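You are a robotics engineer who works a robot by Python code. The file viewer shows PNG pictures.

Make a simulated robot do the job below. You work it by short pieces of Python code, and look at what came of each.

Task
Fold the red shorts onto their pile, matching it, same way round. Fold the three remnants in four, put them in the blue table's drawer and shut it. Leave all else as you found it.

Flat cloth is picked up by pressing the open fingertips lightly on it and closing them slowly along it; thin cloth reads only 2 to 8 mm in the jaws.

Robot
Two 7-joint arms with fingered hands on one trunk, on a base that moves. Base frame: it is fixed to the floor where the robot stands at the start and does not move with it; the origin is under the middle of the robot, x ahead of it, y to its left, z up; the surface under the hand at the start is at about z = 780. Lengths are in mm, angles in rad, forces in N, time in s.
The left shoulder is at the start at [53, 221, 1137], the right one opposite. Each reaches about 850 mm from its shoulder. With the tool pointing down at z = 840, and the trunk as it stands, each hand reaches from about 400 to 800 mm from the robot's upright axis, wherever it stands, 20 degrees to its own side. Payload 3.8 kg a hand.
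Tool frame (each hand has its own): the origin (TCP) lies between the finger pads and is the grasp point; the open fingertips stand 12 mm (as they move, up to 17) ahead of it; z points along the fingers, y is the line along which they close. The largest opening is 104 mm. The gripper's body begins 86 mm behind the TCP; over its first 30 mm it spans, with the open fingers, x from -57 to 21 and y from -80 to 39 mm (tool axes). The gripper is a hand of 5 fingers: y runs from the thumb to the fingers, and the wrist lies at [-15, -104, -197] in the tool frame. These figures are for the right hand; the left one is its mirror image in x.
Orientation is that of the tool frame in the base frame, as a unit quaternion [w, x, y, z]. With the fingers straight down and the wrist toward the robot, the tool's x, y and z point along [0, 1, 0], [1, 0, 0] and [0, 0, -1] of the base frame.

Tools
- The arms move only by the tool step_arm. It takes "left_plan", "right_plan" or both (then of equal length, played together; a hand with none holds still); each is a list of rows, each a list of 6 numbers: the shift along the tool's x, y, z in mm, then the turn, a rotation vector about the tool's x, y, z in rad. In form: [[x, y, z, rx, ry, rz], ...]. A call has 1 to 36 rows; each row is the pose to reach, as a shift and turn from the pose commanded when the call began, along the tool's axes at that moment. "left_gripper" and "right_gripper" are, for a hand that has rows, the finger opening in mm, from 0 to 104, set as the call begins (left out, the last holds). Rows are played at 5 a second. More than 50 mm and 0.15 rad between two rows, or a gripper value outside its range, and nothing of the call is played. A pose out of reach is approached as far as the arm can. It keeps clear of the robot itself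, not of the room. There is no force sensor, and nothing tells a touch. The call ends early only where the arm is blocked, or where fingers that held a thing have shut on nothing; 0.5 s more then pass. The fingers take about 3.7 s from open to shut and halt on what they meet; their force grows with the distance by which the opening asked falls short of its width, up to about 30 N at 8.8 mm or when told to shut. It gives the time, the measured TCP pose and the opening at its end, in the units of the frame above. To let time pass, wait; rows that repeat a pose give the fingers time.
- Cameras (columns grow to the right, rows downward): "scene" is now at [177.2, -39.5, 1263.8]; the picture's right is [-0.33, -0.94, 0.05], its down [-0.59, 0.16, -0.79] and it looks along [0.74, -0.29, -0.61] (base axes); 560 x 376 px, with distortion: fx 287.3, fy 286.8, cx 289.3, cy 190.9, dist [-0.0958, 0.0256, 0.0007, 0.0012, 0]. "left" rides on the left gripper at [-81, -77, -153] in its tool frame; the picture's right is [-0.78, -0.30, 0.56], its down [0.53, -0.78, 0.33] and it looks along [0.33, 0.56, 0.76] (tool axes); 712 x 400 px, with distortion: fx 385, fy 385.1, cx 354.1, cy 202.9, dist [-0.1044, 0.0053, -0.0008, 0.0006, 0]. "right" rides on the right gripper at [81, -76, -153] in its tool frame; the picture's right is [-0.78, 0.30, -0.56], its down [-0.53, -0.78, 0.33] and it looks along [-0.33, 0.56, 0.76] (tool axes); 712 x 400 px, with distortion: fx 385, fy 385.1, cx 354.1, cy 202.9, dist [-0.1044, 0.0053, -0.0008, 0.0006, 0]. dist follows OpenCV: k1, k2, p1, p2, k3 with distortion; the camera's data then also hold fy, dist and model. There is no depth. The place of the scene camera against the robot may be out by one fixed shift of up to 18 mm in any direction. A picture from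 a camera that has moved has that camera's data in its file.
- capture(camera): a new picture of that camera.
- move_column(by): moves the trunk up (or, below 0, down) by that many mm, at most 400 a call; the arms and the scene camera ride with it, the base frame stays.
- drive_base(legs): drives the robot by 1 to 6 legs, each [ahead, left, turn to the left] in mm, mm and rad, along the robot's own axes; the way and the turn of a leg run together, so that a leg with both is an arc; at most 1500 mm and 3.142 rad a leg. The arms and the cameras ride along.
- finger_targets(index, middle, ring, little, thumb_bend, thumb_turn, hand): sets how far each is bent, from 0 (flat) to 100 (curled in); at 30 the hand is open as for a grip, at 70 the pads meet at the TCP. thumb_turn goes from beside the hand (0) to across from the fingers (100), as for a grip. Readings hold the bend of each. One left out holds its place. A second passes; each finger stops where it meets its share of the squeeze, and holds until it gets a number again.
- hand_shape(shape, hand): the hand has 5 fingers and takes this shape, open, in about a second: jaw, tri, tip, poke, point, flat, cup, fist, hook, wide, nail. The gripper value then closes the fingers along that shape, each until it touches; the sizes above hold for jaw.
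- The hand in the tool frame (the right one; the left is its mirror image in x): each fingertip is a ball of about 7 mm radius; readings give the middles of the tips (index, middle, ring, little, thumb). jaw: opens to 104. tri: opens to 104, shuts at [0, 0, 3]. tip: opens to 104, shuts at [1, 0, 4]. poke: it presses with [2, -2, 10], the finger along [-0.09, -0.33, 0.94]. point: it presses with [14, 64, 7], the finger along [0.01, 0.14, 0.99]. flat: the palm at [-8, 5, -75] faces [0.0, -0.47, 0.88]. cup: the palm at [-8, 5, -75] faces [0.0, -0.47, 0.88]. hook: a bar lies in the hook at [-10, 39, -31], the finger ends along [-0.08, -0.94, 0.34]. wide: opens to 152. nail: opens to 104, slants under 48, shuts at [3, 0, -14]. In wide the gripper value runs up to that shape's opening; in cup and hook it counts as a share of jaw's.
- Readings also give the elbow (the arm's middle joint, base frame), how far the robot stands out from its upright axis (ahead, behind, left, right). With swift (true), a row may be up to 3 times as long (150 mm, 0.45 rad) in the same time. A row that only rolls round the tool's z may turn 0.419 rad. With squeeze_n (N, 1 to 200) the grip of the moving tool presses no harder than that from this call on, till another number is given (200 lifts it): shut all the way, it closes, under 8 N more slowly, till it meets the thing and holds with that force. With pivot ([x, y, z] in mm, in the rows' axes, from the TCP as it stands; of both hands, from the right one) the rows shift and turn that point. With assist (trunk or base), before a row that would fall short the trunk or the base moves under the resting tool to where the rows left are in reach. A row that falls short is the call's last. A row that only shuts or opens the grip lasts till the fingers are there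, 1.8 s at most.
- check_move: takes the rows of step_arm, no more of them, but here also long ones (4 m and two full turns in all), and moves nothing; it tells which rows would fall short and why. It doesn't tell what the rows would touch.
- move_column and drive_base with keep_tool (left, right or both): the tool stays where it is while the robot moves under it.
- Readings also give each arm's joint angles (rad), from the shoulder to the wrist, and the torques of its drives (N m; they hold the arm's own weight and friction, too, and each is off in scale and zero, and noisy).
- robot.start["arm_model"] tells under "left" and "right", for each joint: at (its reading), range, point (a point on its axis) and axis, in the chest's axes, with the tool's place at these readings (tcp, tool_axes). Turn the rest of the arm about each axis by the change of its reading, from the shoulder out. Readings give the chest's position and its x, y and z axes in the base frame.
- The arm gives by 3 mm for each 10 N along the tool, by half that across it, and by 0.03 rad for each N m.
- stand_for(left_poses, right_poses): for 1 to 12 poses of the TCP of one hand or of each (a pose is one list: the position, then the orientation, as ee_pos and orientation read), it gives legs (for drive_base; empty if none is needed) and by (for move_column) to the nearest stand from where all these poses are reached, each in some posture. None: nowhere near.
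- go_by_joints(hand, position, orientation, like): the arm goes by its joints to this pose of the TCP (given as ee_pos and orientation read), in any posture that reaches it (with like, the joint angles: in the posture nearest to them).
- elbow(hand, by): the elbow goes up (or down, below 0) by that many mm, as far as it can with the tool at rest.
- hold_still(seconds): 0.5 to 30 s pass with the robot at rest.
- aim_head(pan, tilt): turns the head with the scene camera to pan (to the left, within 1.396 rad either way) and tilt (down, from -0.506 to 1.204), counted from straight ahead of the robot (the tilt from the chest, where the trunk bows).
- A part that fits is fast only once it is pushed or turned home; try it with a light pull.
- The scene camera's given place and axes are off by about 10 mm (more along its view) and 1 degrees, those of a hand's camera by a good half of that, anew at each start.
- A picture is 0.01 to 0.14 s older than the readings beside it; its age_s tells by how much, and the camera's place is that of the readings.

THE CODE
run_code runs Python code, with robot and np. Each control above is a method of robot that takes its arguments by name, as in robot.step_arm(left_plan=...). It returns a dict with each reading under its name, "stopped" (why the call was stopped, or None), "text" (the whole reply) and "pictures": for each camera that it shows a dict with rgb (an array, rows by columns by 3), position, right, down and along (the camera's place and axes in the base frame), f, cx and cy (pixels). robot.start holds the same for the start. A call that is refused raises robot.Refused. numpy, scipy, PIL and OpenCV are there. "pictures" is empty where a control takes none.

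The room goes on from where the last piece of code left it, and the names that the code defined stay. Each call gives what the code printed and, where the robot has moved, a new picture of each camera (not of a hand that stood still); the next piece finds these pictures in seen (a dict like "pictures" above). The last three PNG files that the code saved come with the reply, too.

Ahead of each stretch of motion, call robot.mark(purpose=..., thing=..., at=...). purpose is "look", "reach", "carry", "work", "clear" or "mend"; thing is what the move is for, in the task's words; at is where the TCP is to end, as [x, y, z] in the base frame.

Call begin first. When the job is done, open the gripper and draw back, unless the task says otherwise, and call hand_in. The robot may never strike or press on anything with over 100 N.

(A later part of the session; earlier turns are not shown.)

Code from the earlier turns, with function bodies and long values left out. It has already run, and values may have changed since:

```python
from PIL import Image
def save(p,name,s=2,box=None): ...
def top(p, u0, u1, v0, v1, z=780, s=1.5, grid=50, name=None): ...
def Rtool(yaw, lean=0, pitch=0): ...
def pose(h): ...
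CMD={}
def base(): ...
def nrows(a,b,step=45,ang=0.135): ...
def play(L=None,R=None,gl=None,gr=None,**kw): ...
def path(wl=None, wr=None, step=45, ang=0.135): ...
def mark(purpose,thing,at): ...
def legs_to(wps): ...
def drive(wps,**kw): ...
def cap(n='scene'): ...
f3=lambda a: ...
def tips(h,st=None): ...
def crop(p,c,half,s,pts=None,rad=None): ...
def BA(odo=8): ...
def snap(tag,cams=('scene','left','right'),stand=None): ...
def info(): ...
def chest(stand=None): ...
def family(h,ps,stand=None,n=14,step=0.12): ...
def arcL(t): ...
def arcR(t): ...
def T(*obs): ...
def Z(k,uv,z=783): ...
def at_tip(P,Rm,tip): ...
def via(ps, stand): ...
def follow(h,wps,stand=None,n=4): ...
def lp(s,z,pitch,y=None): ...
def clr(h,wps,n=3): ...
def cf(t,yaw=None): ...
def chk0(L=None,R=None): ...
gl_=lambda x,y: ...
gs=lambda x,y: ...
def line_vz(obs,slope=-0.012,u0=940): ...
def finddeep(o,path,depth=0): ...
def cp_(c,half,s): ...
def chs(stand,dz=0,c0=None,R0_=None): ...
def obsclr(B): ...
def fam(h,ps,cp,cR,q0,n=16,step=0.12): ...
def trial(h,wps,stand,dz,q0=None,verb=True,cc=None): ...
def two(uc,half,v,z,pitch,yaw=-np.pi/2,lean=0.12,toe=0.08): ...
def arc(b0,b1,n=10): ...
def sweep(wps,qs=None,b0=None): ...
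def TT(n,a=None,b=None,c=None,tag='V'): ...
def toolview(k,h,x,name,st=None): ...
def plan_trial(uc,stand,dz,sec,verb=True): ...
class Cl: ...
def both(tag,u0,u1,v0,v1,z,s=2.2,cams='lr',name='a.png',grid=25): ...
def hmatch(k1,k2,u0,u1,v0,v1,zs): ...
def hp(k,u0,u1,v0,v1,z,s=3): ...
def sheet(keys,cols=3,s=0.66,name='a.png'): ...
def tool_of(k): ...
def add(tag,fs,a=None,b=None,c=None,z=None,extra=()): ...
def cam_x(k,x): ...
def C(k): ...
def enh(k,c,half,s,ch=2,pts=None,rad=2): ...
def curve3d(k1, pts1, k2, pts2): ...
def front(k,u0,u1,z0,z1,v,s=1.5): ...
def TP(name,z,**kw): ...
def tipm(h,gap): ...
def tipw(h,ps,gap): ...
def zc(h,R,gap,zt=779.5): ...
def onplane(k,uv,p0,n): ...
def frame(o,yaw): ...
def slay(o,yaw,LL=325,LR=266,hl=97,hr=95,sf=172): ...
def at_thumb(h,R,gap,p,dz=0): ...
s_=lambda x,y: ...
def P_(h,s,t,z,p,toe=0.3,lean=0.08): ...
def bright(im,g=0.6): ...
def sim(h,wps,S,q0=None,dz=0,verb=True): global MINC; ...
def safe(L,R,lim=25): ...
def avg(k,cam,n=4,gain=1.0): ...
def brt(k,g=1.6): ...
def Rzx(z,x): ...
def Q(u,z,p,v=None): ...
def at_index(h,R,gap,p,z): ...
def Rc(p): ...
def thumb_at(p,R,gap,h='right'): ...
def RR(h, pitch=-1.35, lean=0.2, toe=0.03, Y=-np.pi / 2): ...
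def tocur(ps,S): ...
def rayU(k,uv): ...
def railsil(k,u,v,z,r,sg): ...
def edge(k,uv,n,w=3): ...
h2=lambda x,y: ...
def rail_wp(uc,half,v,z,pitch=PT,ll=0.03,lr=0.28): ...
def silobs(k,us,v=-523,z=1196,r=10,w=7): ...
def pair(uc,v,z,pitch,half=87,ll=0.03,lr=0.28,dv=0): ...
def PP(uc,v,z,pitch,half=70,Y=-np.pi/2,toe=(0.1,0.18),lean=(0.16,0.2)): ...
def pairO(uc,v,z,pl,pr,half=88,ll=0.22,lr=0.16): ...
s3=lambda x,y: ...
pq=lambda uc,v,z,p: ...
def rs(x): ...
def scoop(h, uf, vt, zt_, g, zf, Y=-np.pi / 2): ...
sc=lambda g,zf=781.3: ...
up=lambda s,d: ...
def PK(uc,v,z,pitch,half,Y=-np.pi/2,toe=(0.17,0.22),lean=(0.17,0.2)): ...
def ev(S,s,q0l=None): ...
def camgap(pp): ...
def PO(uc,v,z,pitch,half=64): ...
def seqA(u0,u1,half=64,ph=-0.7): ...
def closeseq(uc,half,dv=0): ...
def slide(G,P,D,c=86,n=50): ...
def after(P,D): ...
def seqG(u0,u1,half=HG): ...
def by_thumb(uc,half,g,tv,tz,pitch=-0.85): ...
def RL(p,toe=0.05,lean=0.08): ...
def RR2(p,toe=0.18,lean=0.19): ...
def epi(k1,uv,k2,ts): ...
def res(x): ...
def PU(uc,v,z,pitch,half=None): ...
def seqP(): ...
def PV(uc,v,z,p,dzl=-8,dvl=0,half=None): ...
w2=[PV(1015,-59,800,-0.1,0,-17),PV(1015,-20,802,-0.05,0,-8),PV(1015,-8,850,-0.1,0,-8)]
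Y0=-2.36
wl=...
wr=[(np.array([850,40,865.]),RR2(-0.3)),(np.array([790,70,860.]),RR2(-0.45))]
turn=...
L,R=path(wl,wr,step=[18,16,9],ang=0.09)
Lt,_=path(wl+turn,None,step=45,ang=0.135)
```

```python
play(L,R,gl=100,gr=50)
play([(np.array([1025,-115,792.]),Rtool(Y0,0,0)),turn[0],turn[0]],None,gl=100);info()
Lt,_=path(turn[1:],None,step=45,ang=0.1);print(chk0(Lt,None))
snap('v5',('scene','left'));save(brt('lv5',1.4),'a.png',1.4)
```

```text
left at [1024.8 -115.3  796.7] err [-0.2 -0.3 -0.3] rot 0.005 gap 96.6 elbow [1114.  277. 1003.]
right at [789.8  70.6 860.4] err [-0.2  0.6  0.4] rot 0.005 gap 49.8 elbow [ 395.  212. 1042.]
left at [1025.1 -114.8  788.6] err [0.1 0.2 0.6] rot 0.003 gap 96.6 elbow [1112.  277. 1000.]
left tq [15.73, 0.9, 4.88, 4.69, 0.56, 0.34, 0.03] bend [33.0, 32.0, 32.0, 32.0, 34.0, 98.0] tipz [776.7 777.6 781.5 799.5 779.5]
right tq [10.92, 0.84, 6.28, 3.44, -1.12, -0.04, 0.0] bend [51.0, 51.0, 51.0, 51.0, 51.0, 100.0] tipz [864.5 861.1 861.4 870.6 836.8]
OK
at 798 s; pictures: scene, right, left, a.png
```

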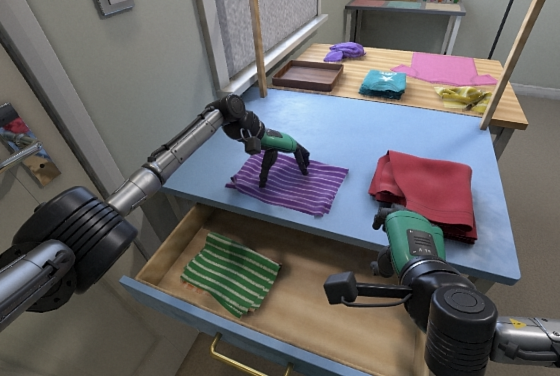

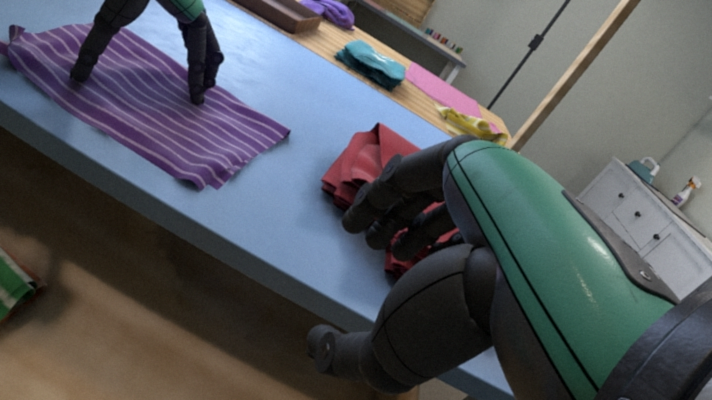

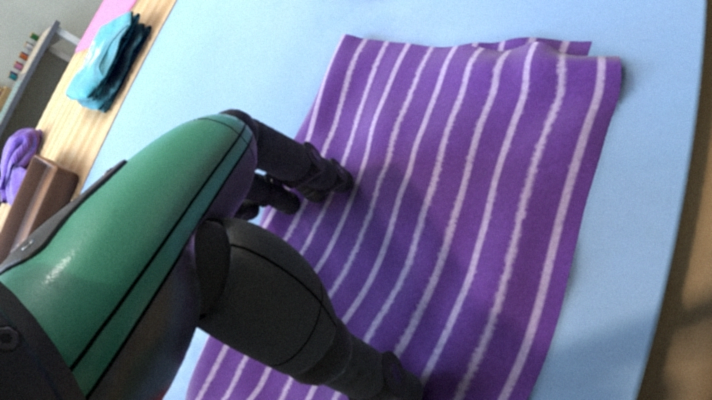

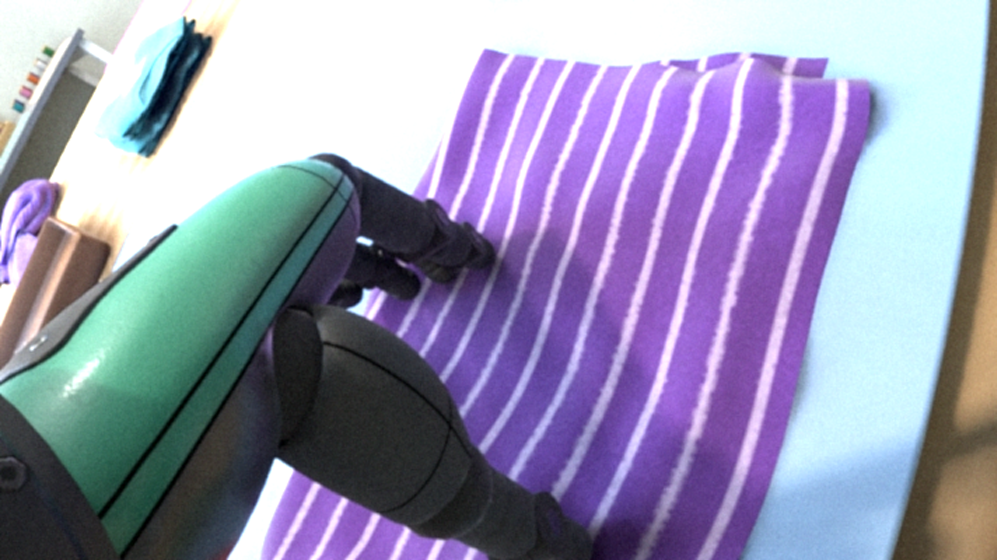

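```python
turn=[(np.array([1025,-115,786.5]),Rtool(Y0,0,-0.02)),(np.array([1015,-119,786.5]),Rtool(Y0+0.8,0,-0.02)),(np.array([1003,-108,786.5]),Rtool(Y0+1.5,0,-0.02))]
Lt,_=path(turn,None,step=45,ang=0.1);safe(Lt,None);play(Lt,None);info()
snap('v6');Image.fromarray(top(brt('sv6',1.4),850,1170,-280,60,z=782,s=2.4)).save('a.png');Image.fromarray(top(brt('rv6',1.4),850,1170,-280,60,z=782,s=2.4)).save('b.png')
```

```text
left wall,lever,err [178. 134.   0.]
left at [1003.2 -108.   788.4] err [0.2 0.  1.9] rot 0.005 gap 94.4 elbow [1070.  287.  958.]
left tq [14.77, -0.64, 4.31, 4.19, -0.65, 0.18, 0.08] bend [32.0, 31.0, 32.0, 32.0, 35.0, 98.0] tipz [779.6 777.7 782.3 800.3 778.4]
right tq [11.08, 1.35, 6.24, 3.6, -1.15, 0.02, 0.0] bend [51.0, 51.0, 51.0, 51.0, 51.0, 100.0] tipz [864.5 861.1 861.4 870.6 836.8]
at 803 s; pictures: scene, left, a.png, b.png
```

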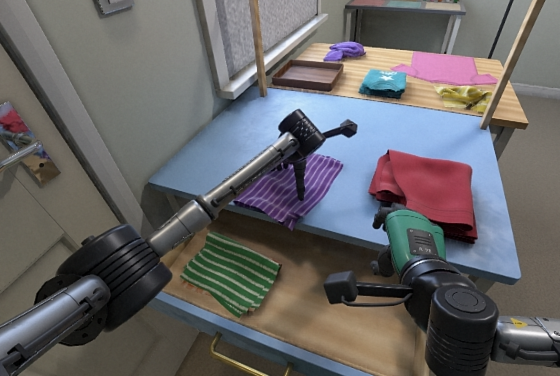

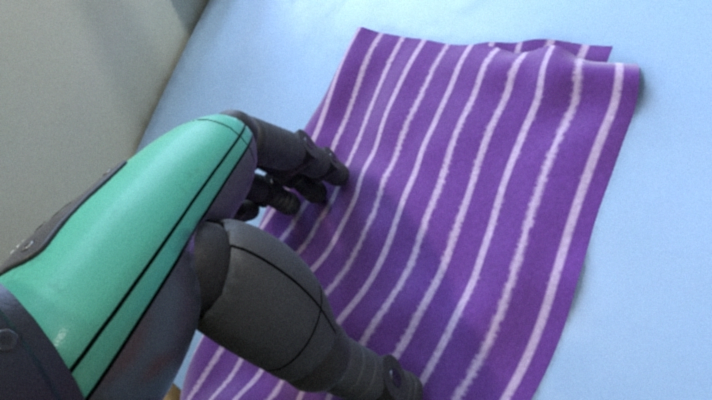

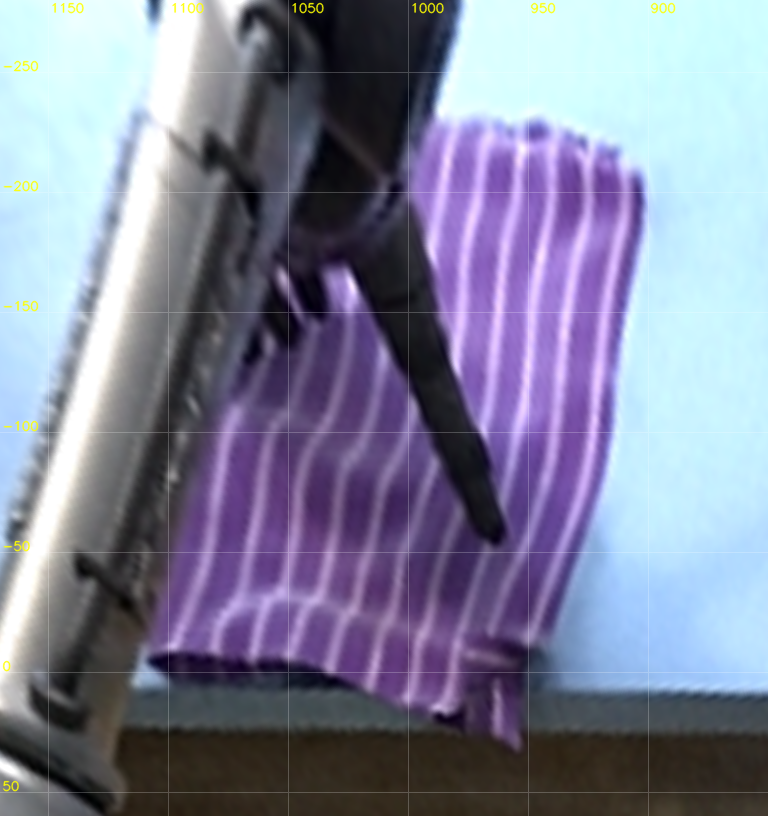

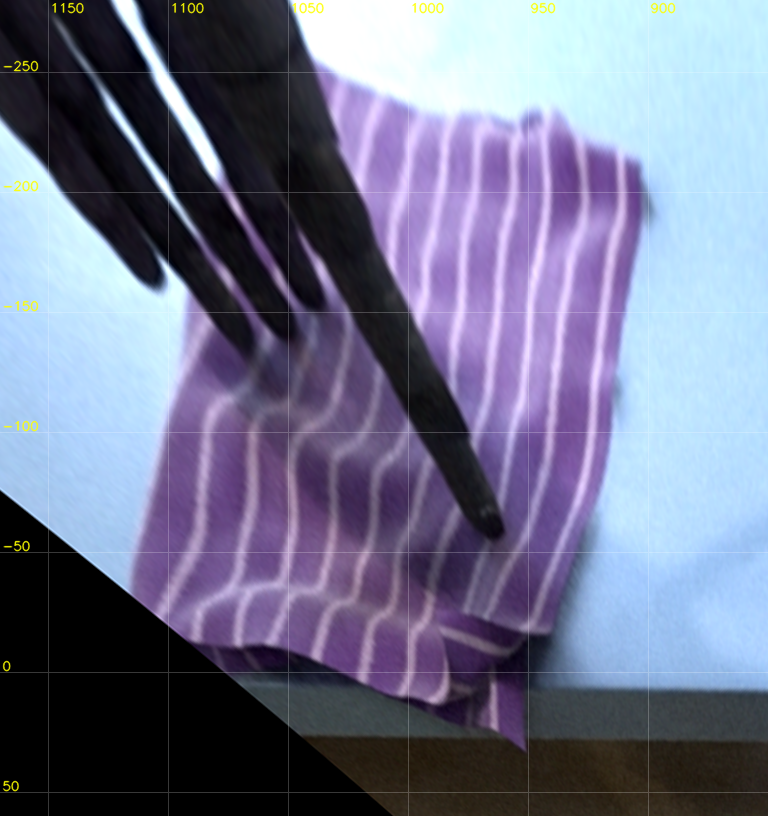

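```python
Rt=Rtool(Y0+1.68,0,-0.02)
wl=[(np.array([999,-98,786.5]),Rt),(np.array([996,-90,786.5]),Rt),(np.array([996,-90,815]),Rt)]
Lt,_=path(wl,None,step=[10,5,14],ang=0.07);safe(Lt,None);play(Lt,None)
snap('v7');Image.fromarray(top(brt('sv7',1.4),850,1170,-280,60,z=782,s=2.4)).save('a.png');Image.fromarray(enh('rv7',(110,110),(110,90),4)).save('b.png')
def PQ(uc,v,z,pitch,half=63): return PP(uc,v,z,pitch,half,toe=(0.1,0.22),lean=(0.16,0.19))
print([camgap(PQ(900,0,800,p)) for p in(-0.85,-0.3)])
def seqQ(u0,u1): return [PQ(u0,62,780,-0.85),PQ(u0,0,775,-0.85),PQ(u0,55,935,-0.85),PQ(u0,85,1000,-0.9),PQ(u1,195,935,-0.75),PQ(u1,100,885,-0.55),PQ(u1,26,808,-0.35),PQ(u1,78,758,-0.4),PQ(u1,141,695,-0.16)]
for S in[(760,640,-1.45),(770,660,-1.45),(780,680,-1.45)]: print(S,ev(S,seqQ(1000,862)))
```

```text
left wall,lever,err [241. 198.   0.]
left at [996.1 -90.2 814.9] err [ 0.1 -0.2 -0.1] rot 0.003 gap 98.2 elbow [1064.  282.  961.]
[(array([36., -4., -3.]), 37), (array([49., -3., -2.]), 49)]
(760, 640, -1.45) [([36.0, 151.0, 12.0], 262, 1075.0), ([376.0, 330.0, 0.0], 190, 1058.0)]
(770, 660, -1.45) [([31.0, 154.0, 0.0], 262, 1064.0), ([376.0, 330.0, 0.0], 211, 1063.0)]
(780, 680, -1.45) [([28.0, 154.0, 0.0], 260, 1056.0), ([376.0, 330.0, 0.0], 233, 1068.0)]
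at 807 s; pictures: scene, left, a.png, b.png
```

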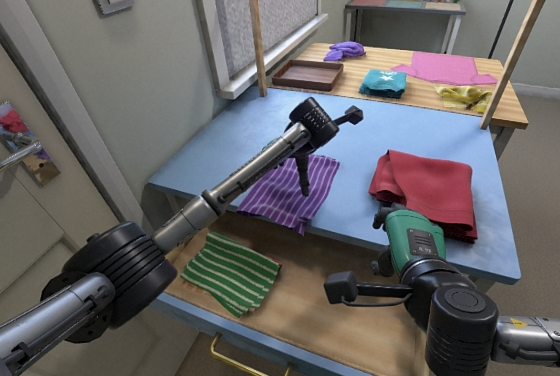

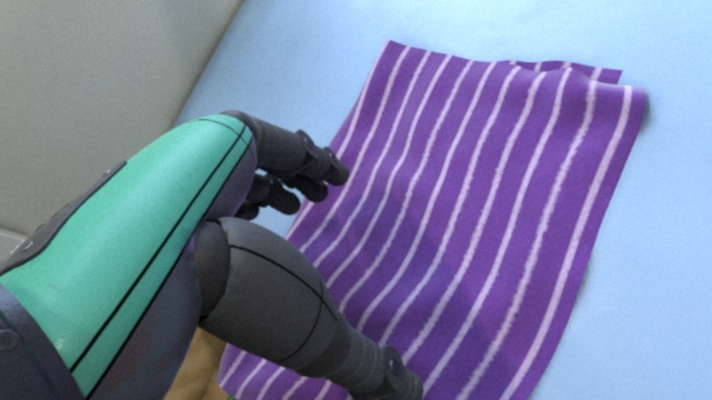

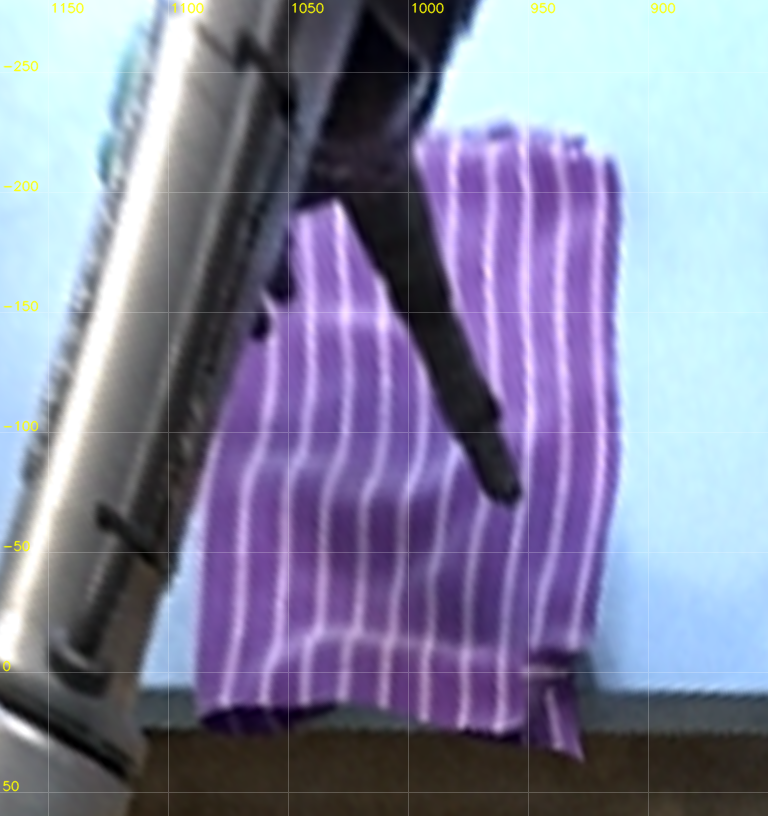

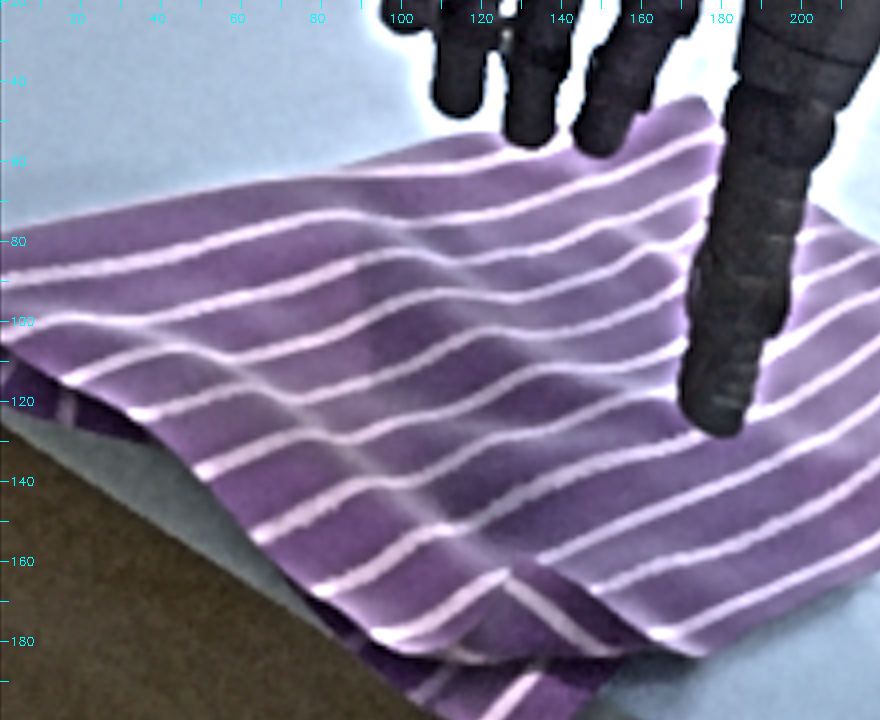

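```python
UQ=1006;HQ=63
mark('reach','purple remnant',[UQ,0,777])
pre=PQ(UQ-7,-62,835,-0.7)
wl=[(np.array([1040,-80,835.]),Rtool(-1.2,-0.08,-0.35)),pre[0]]
wr=[(np.array([830,30,865.]),RR2(-0.55)),pre[1]]
q=sim('left',wl,None);qr=sim('right',wr,None)
S=(765,665,-1.45);s=seqQ(UQ,862)
sim('left',[w[0] for w in s],S,q0=q);sim('right',[w[1] for w in s],S,q0=qr)
L,R=path(wl,wr,step=35,ang=0.12);safe(L,R);print(min(camgap((a,b))[1] for a,b in zip(L,R)))
```

```text
l [1040.  -80.  835.] e 0 elb [1167.  369.  952.] wall 139 lever 122 axis 367 low 834 [ 0.75  0.68 -0.78  1.74  0.06 -1.13  1.14]
  l [1062.  -62.  835.] e 0 elb [1213.  451.  963.] wall 93 lever 136 axis 390 low 830 [ 0.45  0.92 -0.62  1.76 -0.16 -0.28  1.28]
  r [830.  30. 865.] e 0 elb [ 437.  194. 1033.] wall 482 lever 436 axis 256 low 864 [ 1.32  0.59 -1.72  2.11 -0.14 -1.41  1.86]
  r [936. -62. 835.] e 0 elb [ 550.  182. 1011.] wall 381 lever 347 axis 331 low 830 [ 1.28  0.19 -1.73  1.48 -0.28 -1.2   1.96]
  l [1069.   62.  780.] e 0 elb [1129.  600.  883.] wall 177 lever 224 axis 297 low 764 [ 0.25  0.5  -0.28  1.51 -0.53  0.02  1.2 ]
  l [1069.    0.  775.] e 0 elb [1109.  536.  890.] wall 197 lever 227 axis 295 low 759 [ 0.48  0.4  -0.33  1.22 -0.55  0.1   1.18]
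  l [1069.   55.  935.] e 0 elb [1231.  577.  982.] wall 75 lever 160 axis 402 low 910 [ 0.54  0.97 -0.58  1.86 -0.2  -0.35  1.37]
  l [1069.   85. 1000.] e 0 elb [1253.  598. 1015.] wall 53 lever 162 axis 421 low 943 [ 0.49  1.12 -0.48  2.06 -0.14 -0.44  1.42]
  l [925. 195. 935.] e 0 elb [1222.  612.  961.] wall 84 lever 275 axis 277 low 889 [ 0.32  0.95 -0.68  2.44 -0.33 -0.89  1.33]
  l [925. 100. 885.] e 0 elb [1192.  534.  953.] wall 114 lever 218 axis 370 low 881 [ 0.67  0.77 -0.82  2.03  0.07 -0.83  1.07]
  l [925.  26. 808.] e 0 elb [1150.  469.  960.] wall 156 lever 191 axis 360 low 805 [ 0.89  0.57 -0.96  1.53  0.36 -0.72  0.84]
  l [925.  78. 758.] e 0 elb [1159.  520.  930.] wall 147 lever 230 axis 348 low 756 [ 0.66  0.63 -0.91  1.67  0.09 -0.64  1.01]
  l [925. 141. 695.] e 0 elb [1173.  530.  936.] wall 133 lever 229 axis 357 low 689 [ 0.65  0.7  -1.01  1.69  0.3  -0.73  0.92]
  r [943.  62. 780.] e 0 elb [588. 342. 979.] wall 371 lever 361 axis 296 low 764 [ 1.17  0.07 -1.82  1.19 -0.55 -1.18  2.21]
  r [943.  -0. 775.] e 0 elb [621. 345. 985.] wall 371 lever 364 axis 279 low 759 [ 1.19 -0.04 -1.81  0.86 -0.57 -0.98  2.31]
  r [943.  55. 935.] e 0 elb [ 551.  308. 1044.] wall 371 lever 324 axis 344 low 919 [ 1.4   0.21 -1.67  1.57 -0.29 -1.27  1.9 ]
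  r [ 943.   85. 1000.] e 0 elb [ 545.  301. 1064.] wall 370 lever 325 axis 328 low 979 [ 1.47  0.24 -1.62  1.74 -0.25 -1.41  1.82]
  r [799. 195. 935.] e 0 elb [ 403.  348. 1051.] wall 517 lever 477 axis 215 low 926 [ 1.36  0.74 -1.76  2.37 -0.33 -1.52  1.86]
  r [799. 100. 885.] e 0 elb [ 406.  341. 1065.] wall 520 lever 472 axis 330 low 884 [ 1.42  0.73 -1.7   2.03 -0.03 -1.13  1.82]
  r [799.  26. 808.] e 0 elb [ 445.  323. 1060.] wall 520 lever 476 axis 396 low 805 [ 1.43  0.58 -1.73  1.58  0.23 -0.79  1.68]
  r [799.  78. 758.] e 0 elb [ 436.  341. 1023.] wall 520 lever 487 axis 371 low 755 [ 1.27  0.61 -1.75  1.68 -0.07 -0.89  1.86]
  r [799. 141. 695.] e 0 elb [ 440.  344. 1015.] wall 518 lever 495 axis 347 low 689 [ 1.25  0.59 -1.81  1.69  0.14 -0.86  1.77]
left wall,lever,err [ 93. 117.   0.]
42
at 807 s; pictures: scene
```

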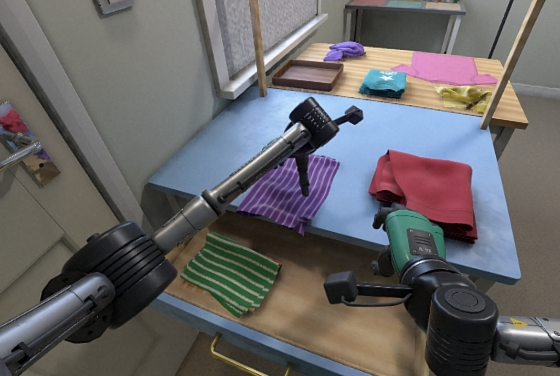

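```python
pre=PQ(UQ-7,-55,850,-0.7)
wl=[(np.array([1040,-78,842.]),Rtool(-1.2,-0.08,-0.35)),pre[0]];wr=[(np.array([830,30,868.]),RR2(-0.55)),pre[1]]
L,R=path(wl,wr,step=35,ang=0.12);safe(L,R);play(L,R,gl=52,gr=52)
b0=base();r=drive([(b0[0]+7,b0[1]+135,b0[2])]);print(r['stopped'],pose('left')[0],pose('right')[0])
w2=[PQ(UQ,72,782,-0.85)]
L,R=path([w[0] for w in w2],[w[1] for w in w2],step=20);safe(L,R);play(L,R)
snap('v8');save(brt('lv8',1.4),'a.png',1.5);save(brt('rv8',1.4),'b.png',1.5);Image.fromarray(top(brt('sv8',1.4),850,1170,-280,60,z=782,s=2.4)).save('c.png')
```

```text
left wall,lever,err [ 86. 115.   0.]
left at [1062.9  -54.9  850.1] err [0.9 0.1 0.1] rot 0.006 gap 51.4 elbow [1221.  456.  973.]
right at [935.7 -54.3 849.7] err [-0.3  0.7 -0.3] rot 0.003 gap 51.8 elbow [ 546.  179. 1016.]
base [762.67 660.37  -1.44] stands out [660.0, 350.0, 530.0, 340.0]
None [1068.66   81.53  849.1 ] [941.51  81.6  849.4 ]
left wall,lever,err [ 98. 180.   0.]
left at [1068.    71.5  782.9] err [-1.  -0.5  0.9] rot 0.003 gap 51.5 elbow [1134.  610.  884.]
right at [942.8  72.4 782.3] err [-0.2  0.4  0.3] rot 0.002 gap 51.8 elbow [583. 337. 979.]
at 814 s; pictures: scene, right, left, a.png, b.png, c.png
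```

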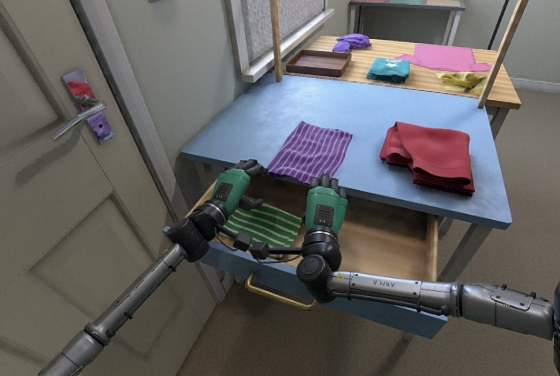

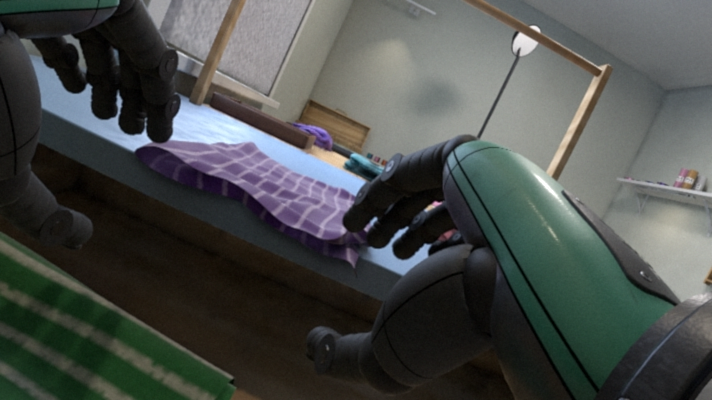

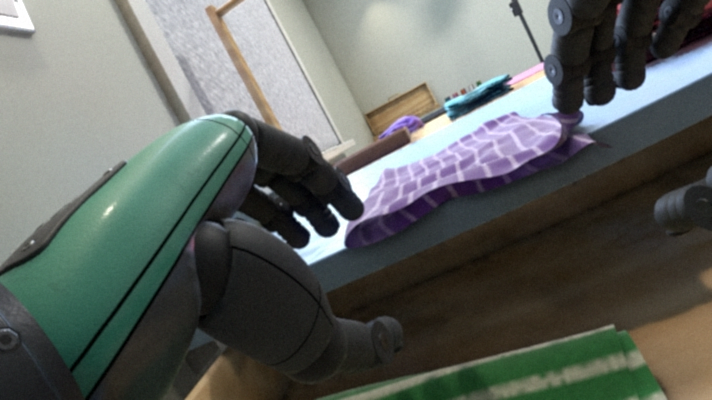

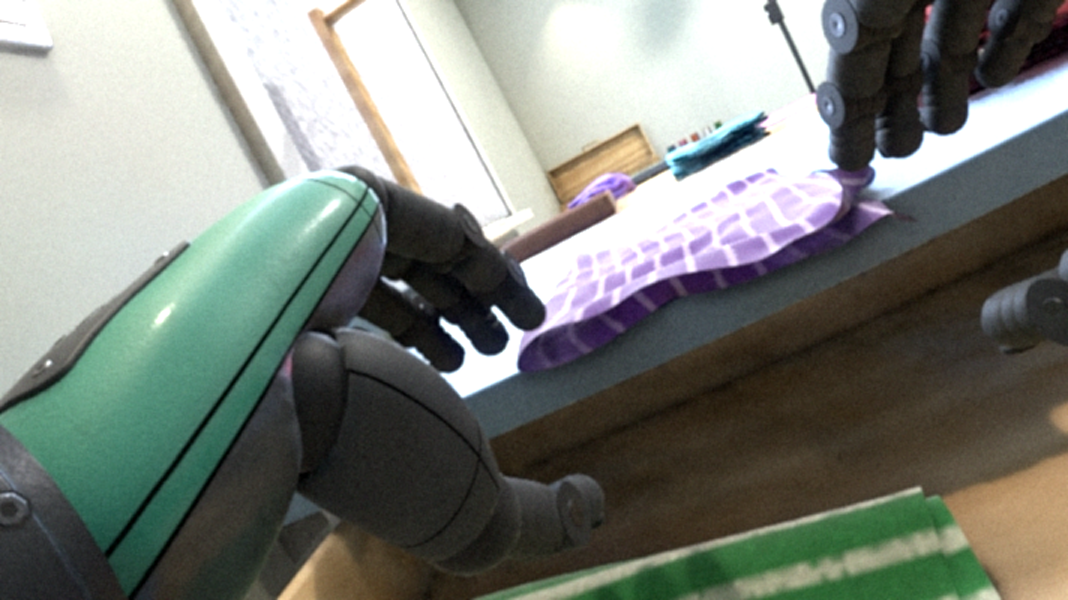

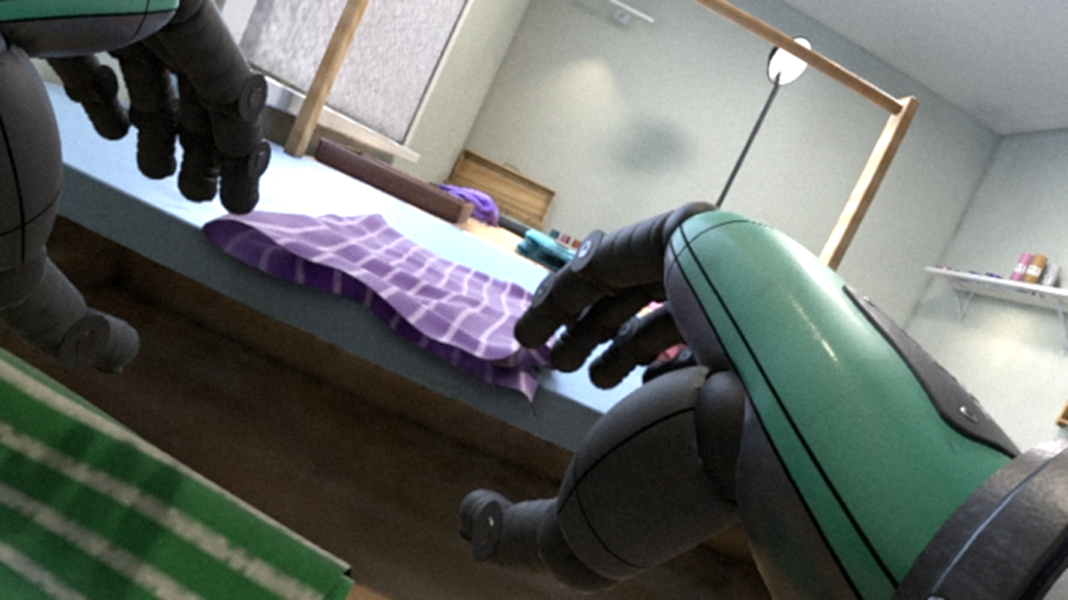

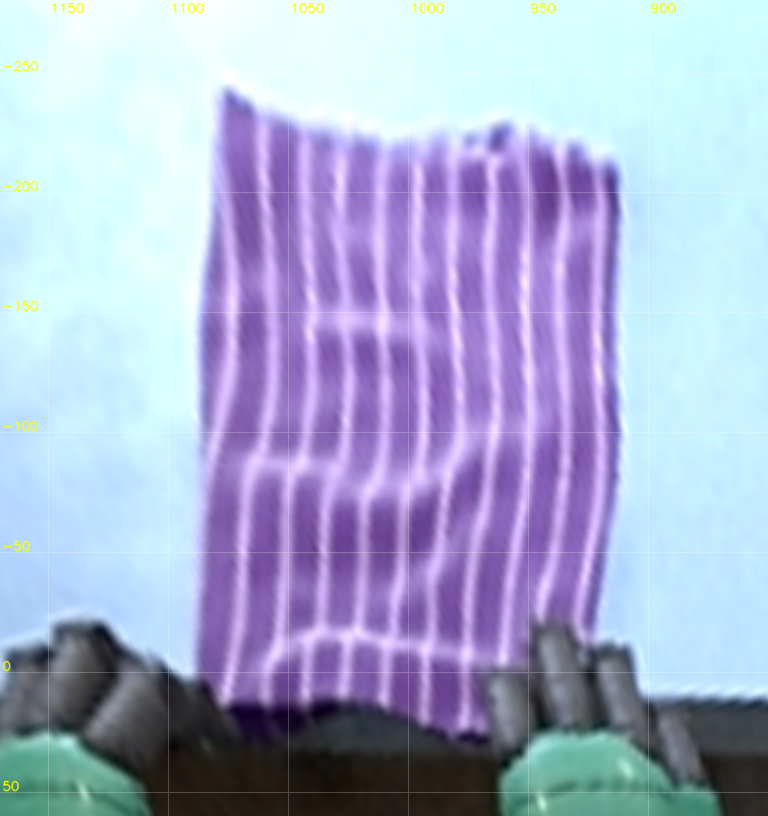

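```python
Image.fromarray(enh('lv8',(470,185),(150,85),4)).save('a.png');Image.fromarray(enh('rv8',(255,205),(140,80),4)).save('b.png')
print('left end',T(('lv8',(346,244)),('rv8',(135,153))))
print('right bottom corner',T(('lv8',(596,142)),('rv8',(355,268))))
print('edge L',Z('lv8',(320,259),779.5),Z('lv8',(680,86),779.5),'edge R',Z('rv8',(390,271),779.5),Z('rv8',(70,120),779.5))
print('edge scene',Z('sv8',(400,202.5),779.5),Z('sv8',(220,159),779.5))
```

```text
left end (array([1078.9,   35. ,  784.9]), [0.9, 0.9])
right bottom corner (array([935.2,  31.5, 776.1]), [0.9, 0.9])
edge L [[1104.9   15.4  779.5]] [[871.6  11.7 779.5]] edge R [[912.1  20.9 779.5]] [[1136.9   13.7  779.5]]
edge scene [[760.3  20.7 779.5]] [[1224.3    2.3  779.5]]
at 814 s; pictures: a.png, b.png
```

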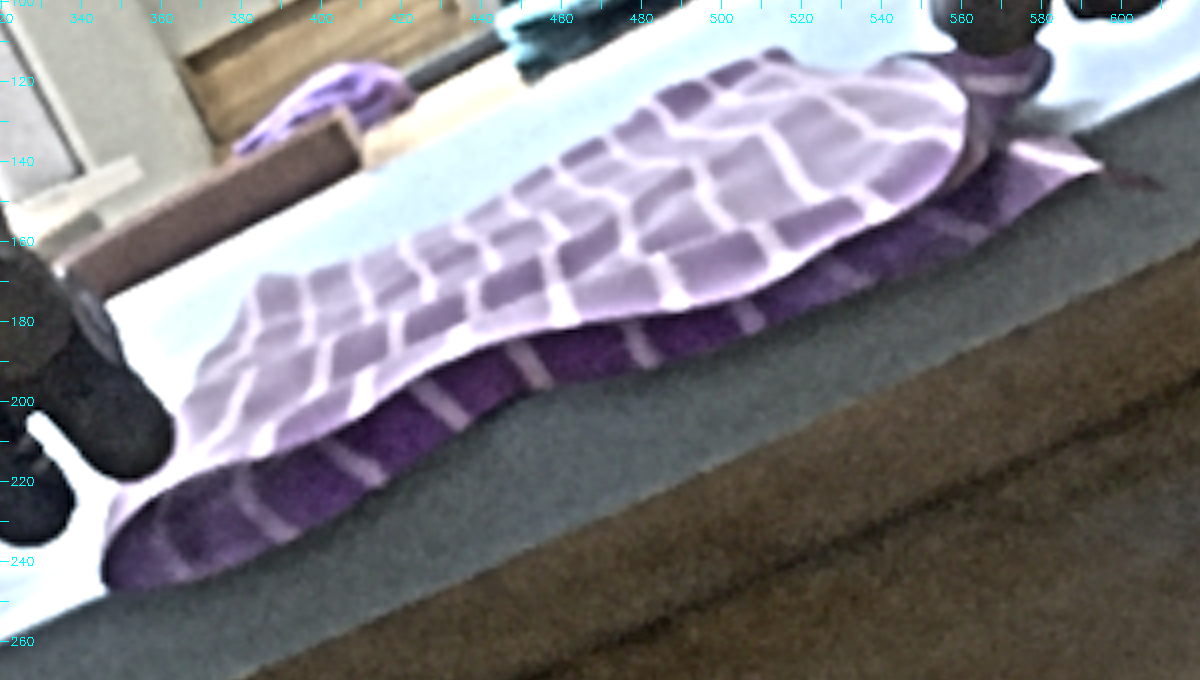

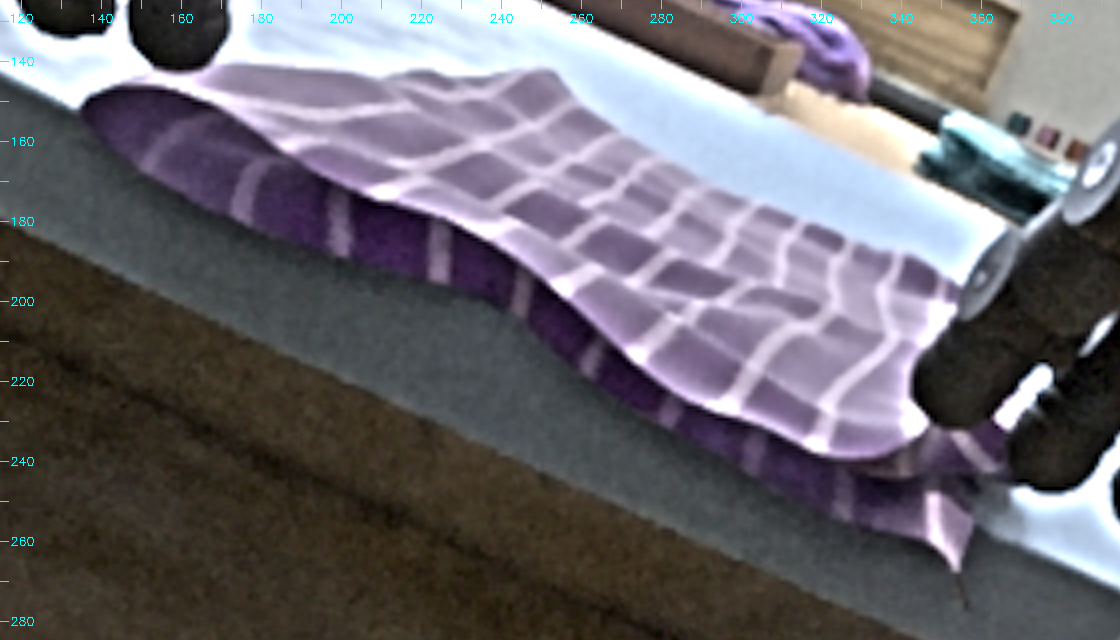

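```python
for n,a,b in[('b1',(367,244),(151,167)),('b2',(393,233),(175,180)),('b3',(415,220),(200,189)),('b5',(456,196),(245,204)),('b8',(536,170),(303,243)),('b9',(565,159),(326,255)),('tip',(610,147),(357,278)),('t-1',(538,154),(321,238)),('t-2',(515,165),(297,228)),('t-3',(488,176),(274,215)),('t2',(386,213),(188,163)),('t2b',(386,213),(168,148)),('ear',(560,131),(346,232))]:
    print(n,T(('lv8',a),('rv8',b)))
Image.fromarray(top(brt('sv8',1.4),650,1350,-40,60,z=779.5,s=1.6)).save('a.png')
```

```text
b1 (array([1069.7,   29.1,  779. ]), [0.1, 0.1])
b2 (array([1052.7,   31.7,  779. ]), [0.3, 0.3])
b3 (array([1039. ,   25.5,  778.8]), [0.4, 0.4])
b5 (array([1012.4,   15.8,  779.2]), [0.2, 0.2])
b8 (array([969.8,  34.7, 777.7]), [0.5, 0.5])
b9 (array([954.8,  36.2, 777. ]), [0.3, 0.3])
tip (array([932.9,  39.3, 773.1]), [0.6, 0.6])
t-1 (array([960.3,  13.3, 779.5]), [0.9, 0.9])
t-2 (array([976.8,  25.9, 782.5]), [0.9, 0.9])
t-3 (array([992.4,  26.9, 783.9]), [0.6, 0.6])
t2 (array([1052.7,   21.7,  789.1]), [0.3, 0.3])
t2b (array([1042.6,   83.6,  803.8]), [1.8, 1.8])
ear (array([948.8,  26.3, 790.8]), [1.2, 1.2])
at 814 s; pictures: a.png
```

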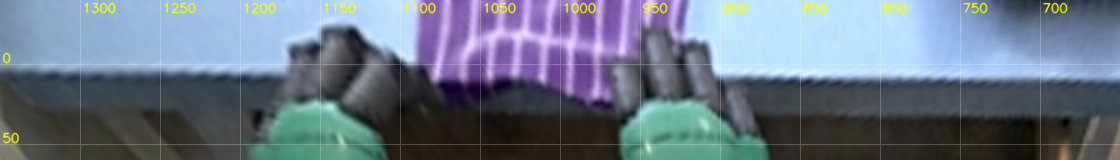

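```python
HQ=58;UQ=1008
def PQ(uc,v,z,pitch,half=58): return PP(uc,v,z,pitch,half,toe=(0.15,0.22),lean=(0.17,0.2))
print([camgap(PQ(900,0,800,p)) for p in(-0.9,-0.85,-0.3)])
def by_thumb2(g,tv,tz,pitch=-0.85):
    out=[]
    for h,ps in zip(('left','right'),PQ(UQ,0,0,pitch)):
        t=tipw(h,ps,g)[4];out.append((np.array([ps[0][0],tv-t[1],tz-t[2]]),ps[1]))
    return out
# fingers pass above the standing corner, then drop behind it
w2=[by_thumb2(66,60,757),by_thumb2(66,20,757),by_thumb2(66,19,741)]
for w in w2: print(np.round(tipw('right',w[1],66)[[0,1,2,4]]).tolist())
L,R=path([w[0] for w in w2],[w[1] for w in w2],step=[12,13,8]);safe(L,R);play(L,R,gl=66,gr=66)
snap('v9');save(brt('lv9',1.4),'a.png',1.5);save(brt('rv9',1.4),'b.png',1.5)
```

```text
[(array([34., -2., -3.]), 34), (array([36., -2., -3.]), 36), (array([48., -1., -2.]), 48)]
[[957.0, 5.0, 817.0], [940.0, 2.0, 814.0], [923.0, 1.0, 813.0], [951.0, 60.0, 757.0]]
[[957.0, -35.0, 817.0], [940.0, -38.0, 814.0], [923.0, -39.0, 813.0], [951.0, 20.0, 757.0]]
[[957.0, -36.0, 801.0], [940.0, -39.0, 798.0], [923.0, -40.0, 797.0], [951.0, 19.0, 741.0]]
left wall,lever,err [166. 212.   0.]
left at [1064.9   -6.9  773.7] err [-1.1 -0.8  0.9] rot 0.007 gap 66.4 elbow [1114.  525.  898.]
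right at [949.9  -6.5 772.8] err [-0.1 -0.   0.2] rot 0.004 gap 64.2 elbow [629. 353. 973.]
at 817 s; pictures: scene, right, left, a.png, b.png
```

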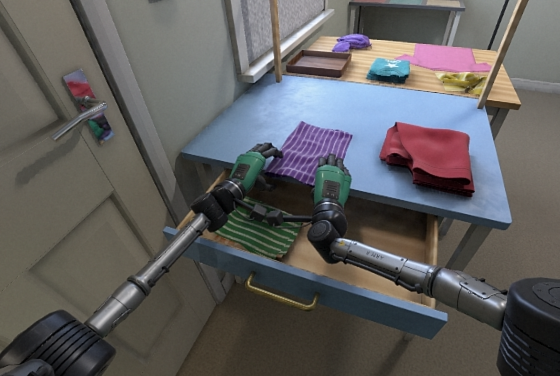

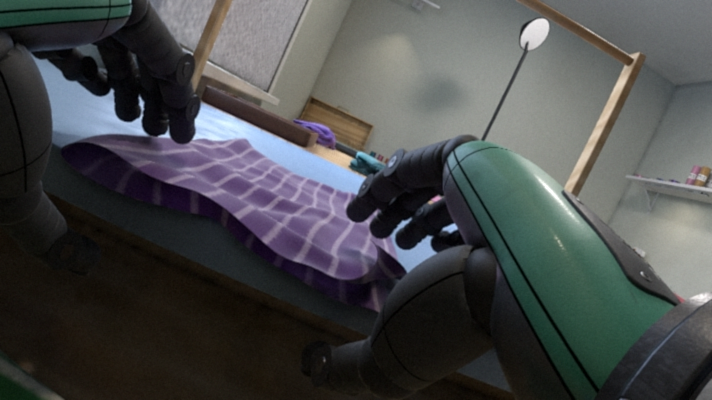

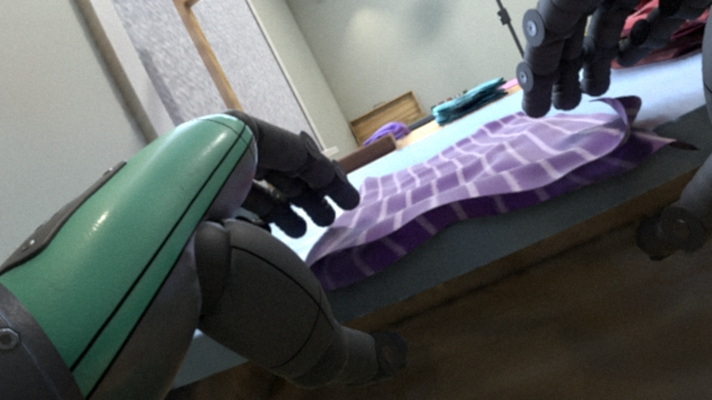

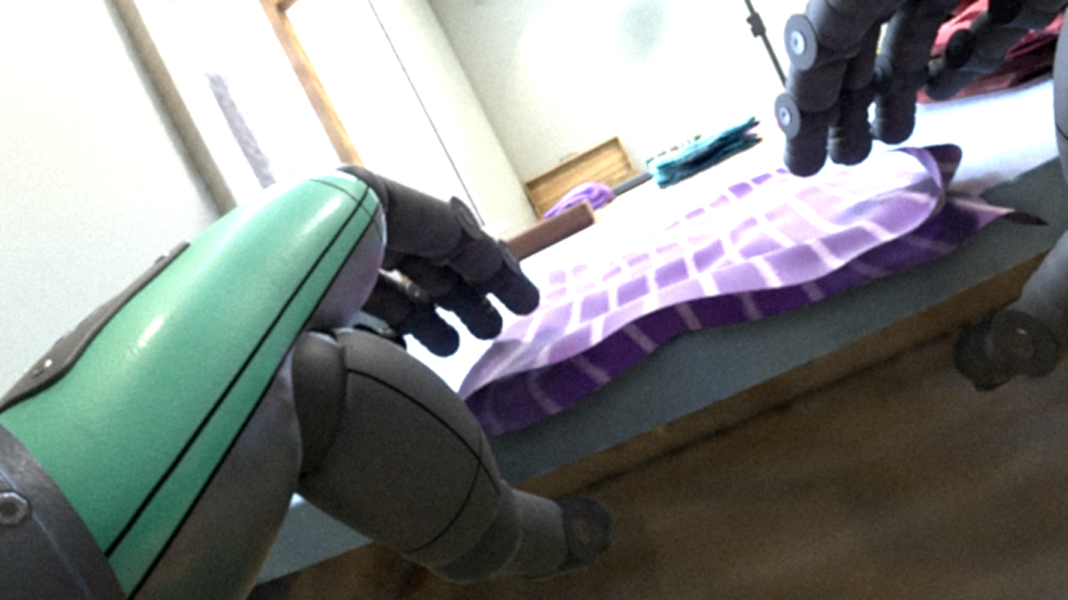

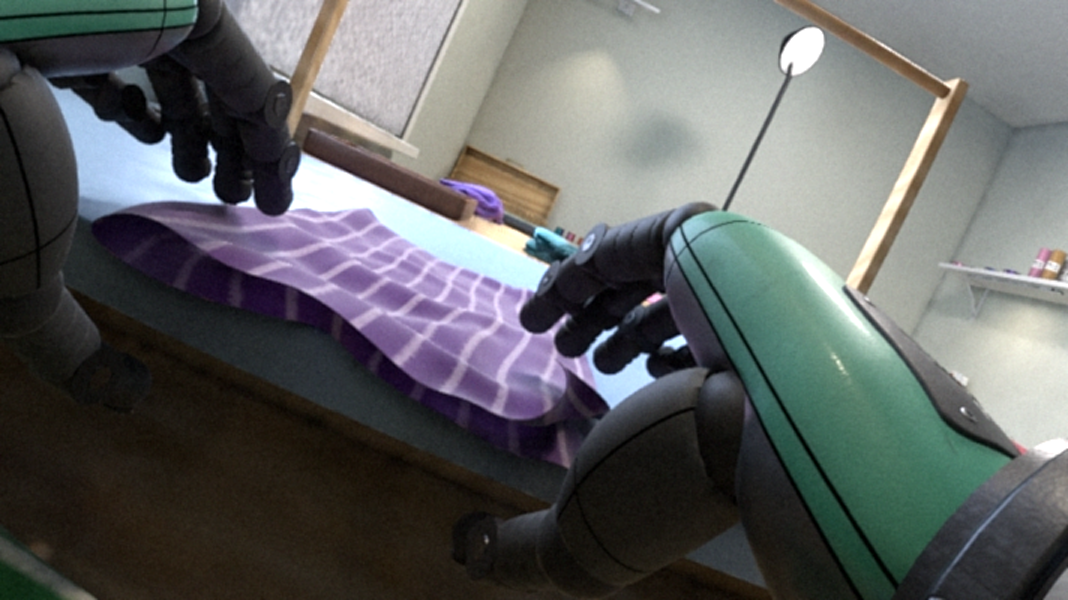

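```python
info()
dl=778.3-(tips('left')[1,2]-7);dr=778.3-(tips('right')[1,2]-7);print(dl,dr)
l0,r0=pose('left')[0],pose('right')[0];Rl,Rr_=CMD['left'][1],CMD['right'][1]
wl=[(l0+[0,0,dl],Rl),(l0+[0,13,dl],Rl),(l0+[0,13,dl+9],Rl)];wr=[(r0+[0,0,dr],Rr_),(r0+[0,12,dr],Rr_),(r0+[0,12,dr+9],Rr_)]
L,R=path(wl,wr,step=[4.5,4.5,5]);safe(L,R);play(L,R)
snap('w0');save(brt('lw0',1.4),'a.png',1.5);save(brt('rw0',1.4),'b.png',1.5)
```

```text
left tq [12.88, 2.15, 4.62, 6.12, 0.18, 0.55, 0.04] bend [45.0, 45.0, 45.0, 44.0, 44.0, 99.0] tipz [794.7 791.6 792.  800.  734.6]
right tq [15.67, -3.35, 4.09, 2.7, -0.86, -0.57, 0.02] bend [45.0, 45.0, 45.0, 44.0, 46.0, 99.0] tipz [793.6 790.6 789.4 795.8 734.5]
-13.274778221534689 -12.306188432634372
left wall,lever,err [188. 226.   0.]
left at [1063.8    6.1  770.6] err [-1.1 -0.   1.2] rot 0.005 gap 66.6 elbow [1117.  538.  893.]
right at [950.2   5.8 770.2] err [0.3 0.3 0.7] rot 0.004 gap 64.2 elbow [620. 357. 963.]
at 819 s; pictures: scene, right, left, a.png, b.png
```

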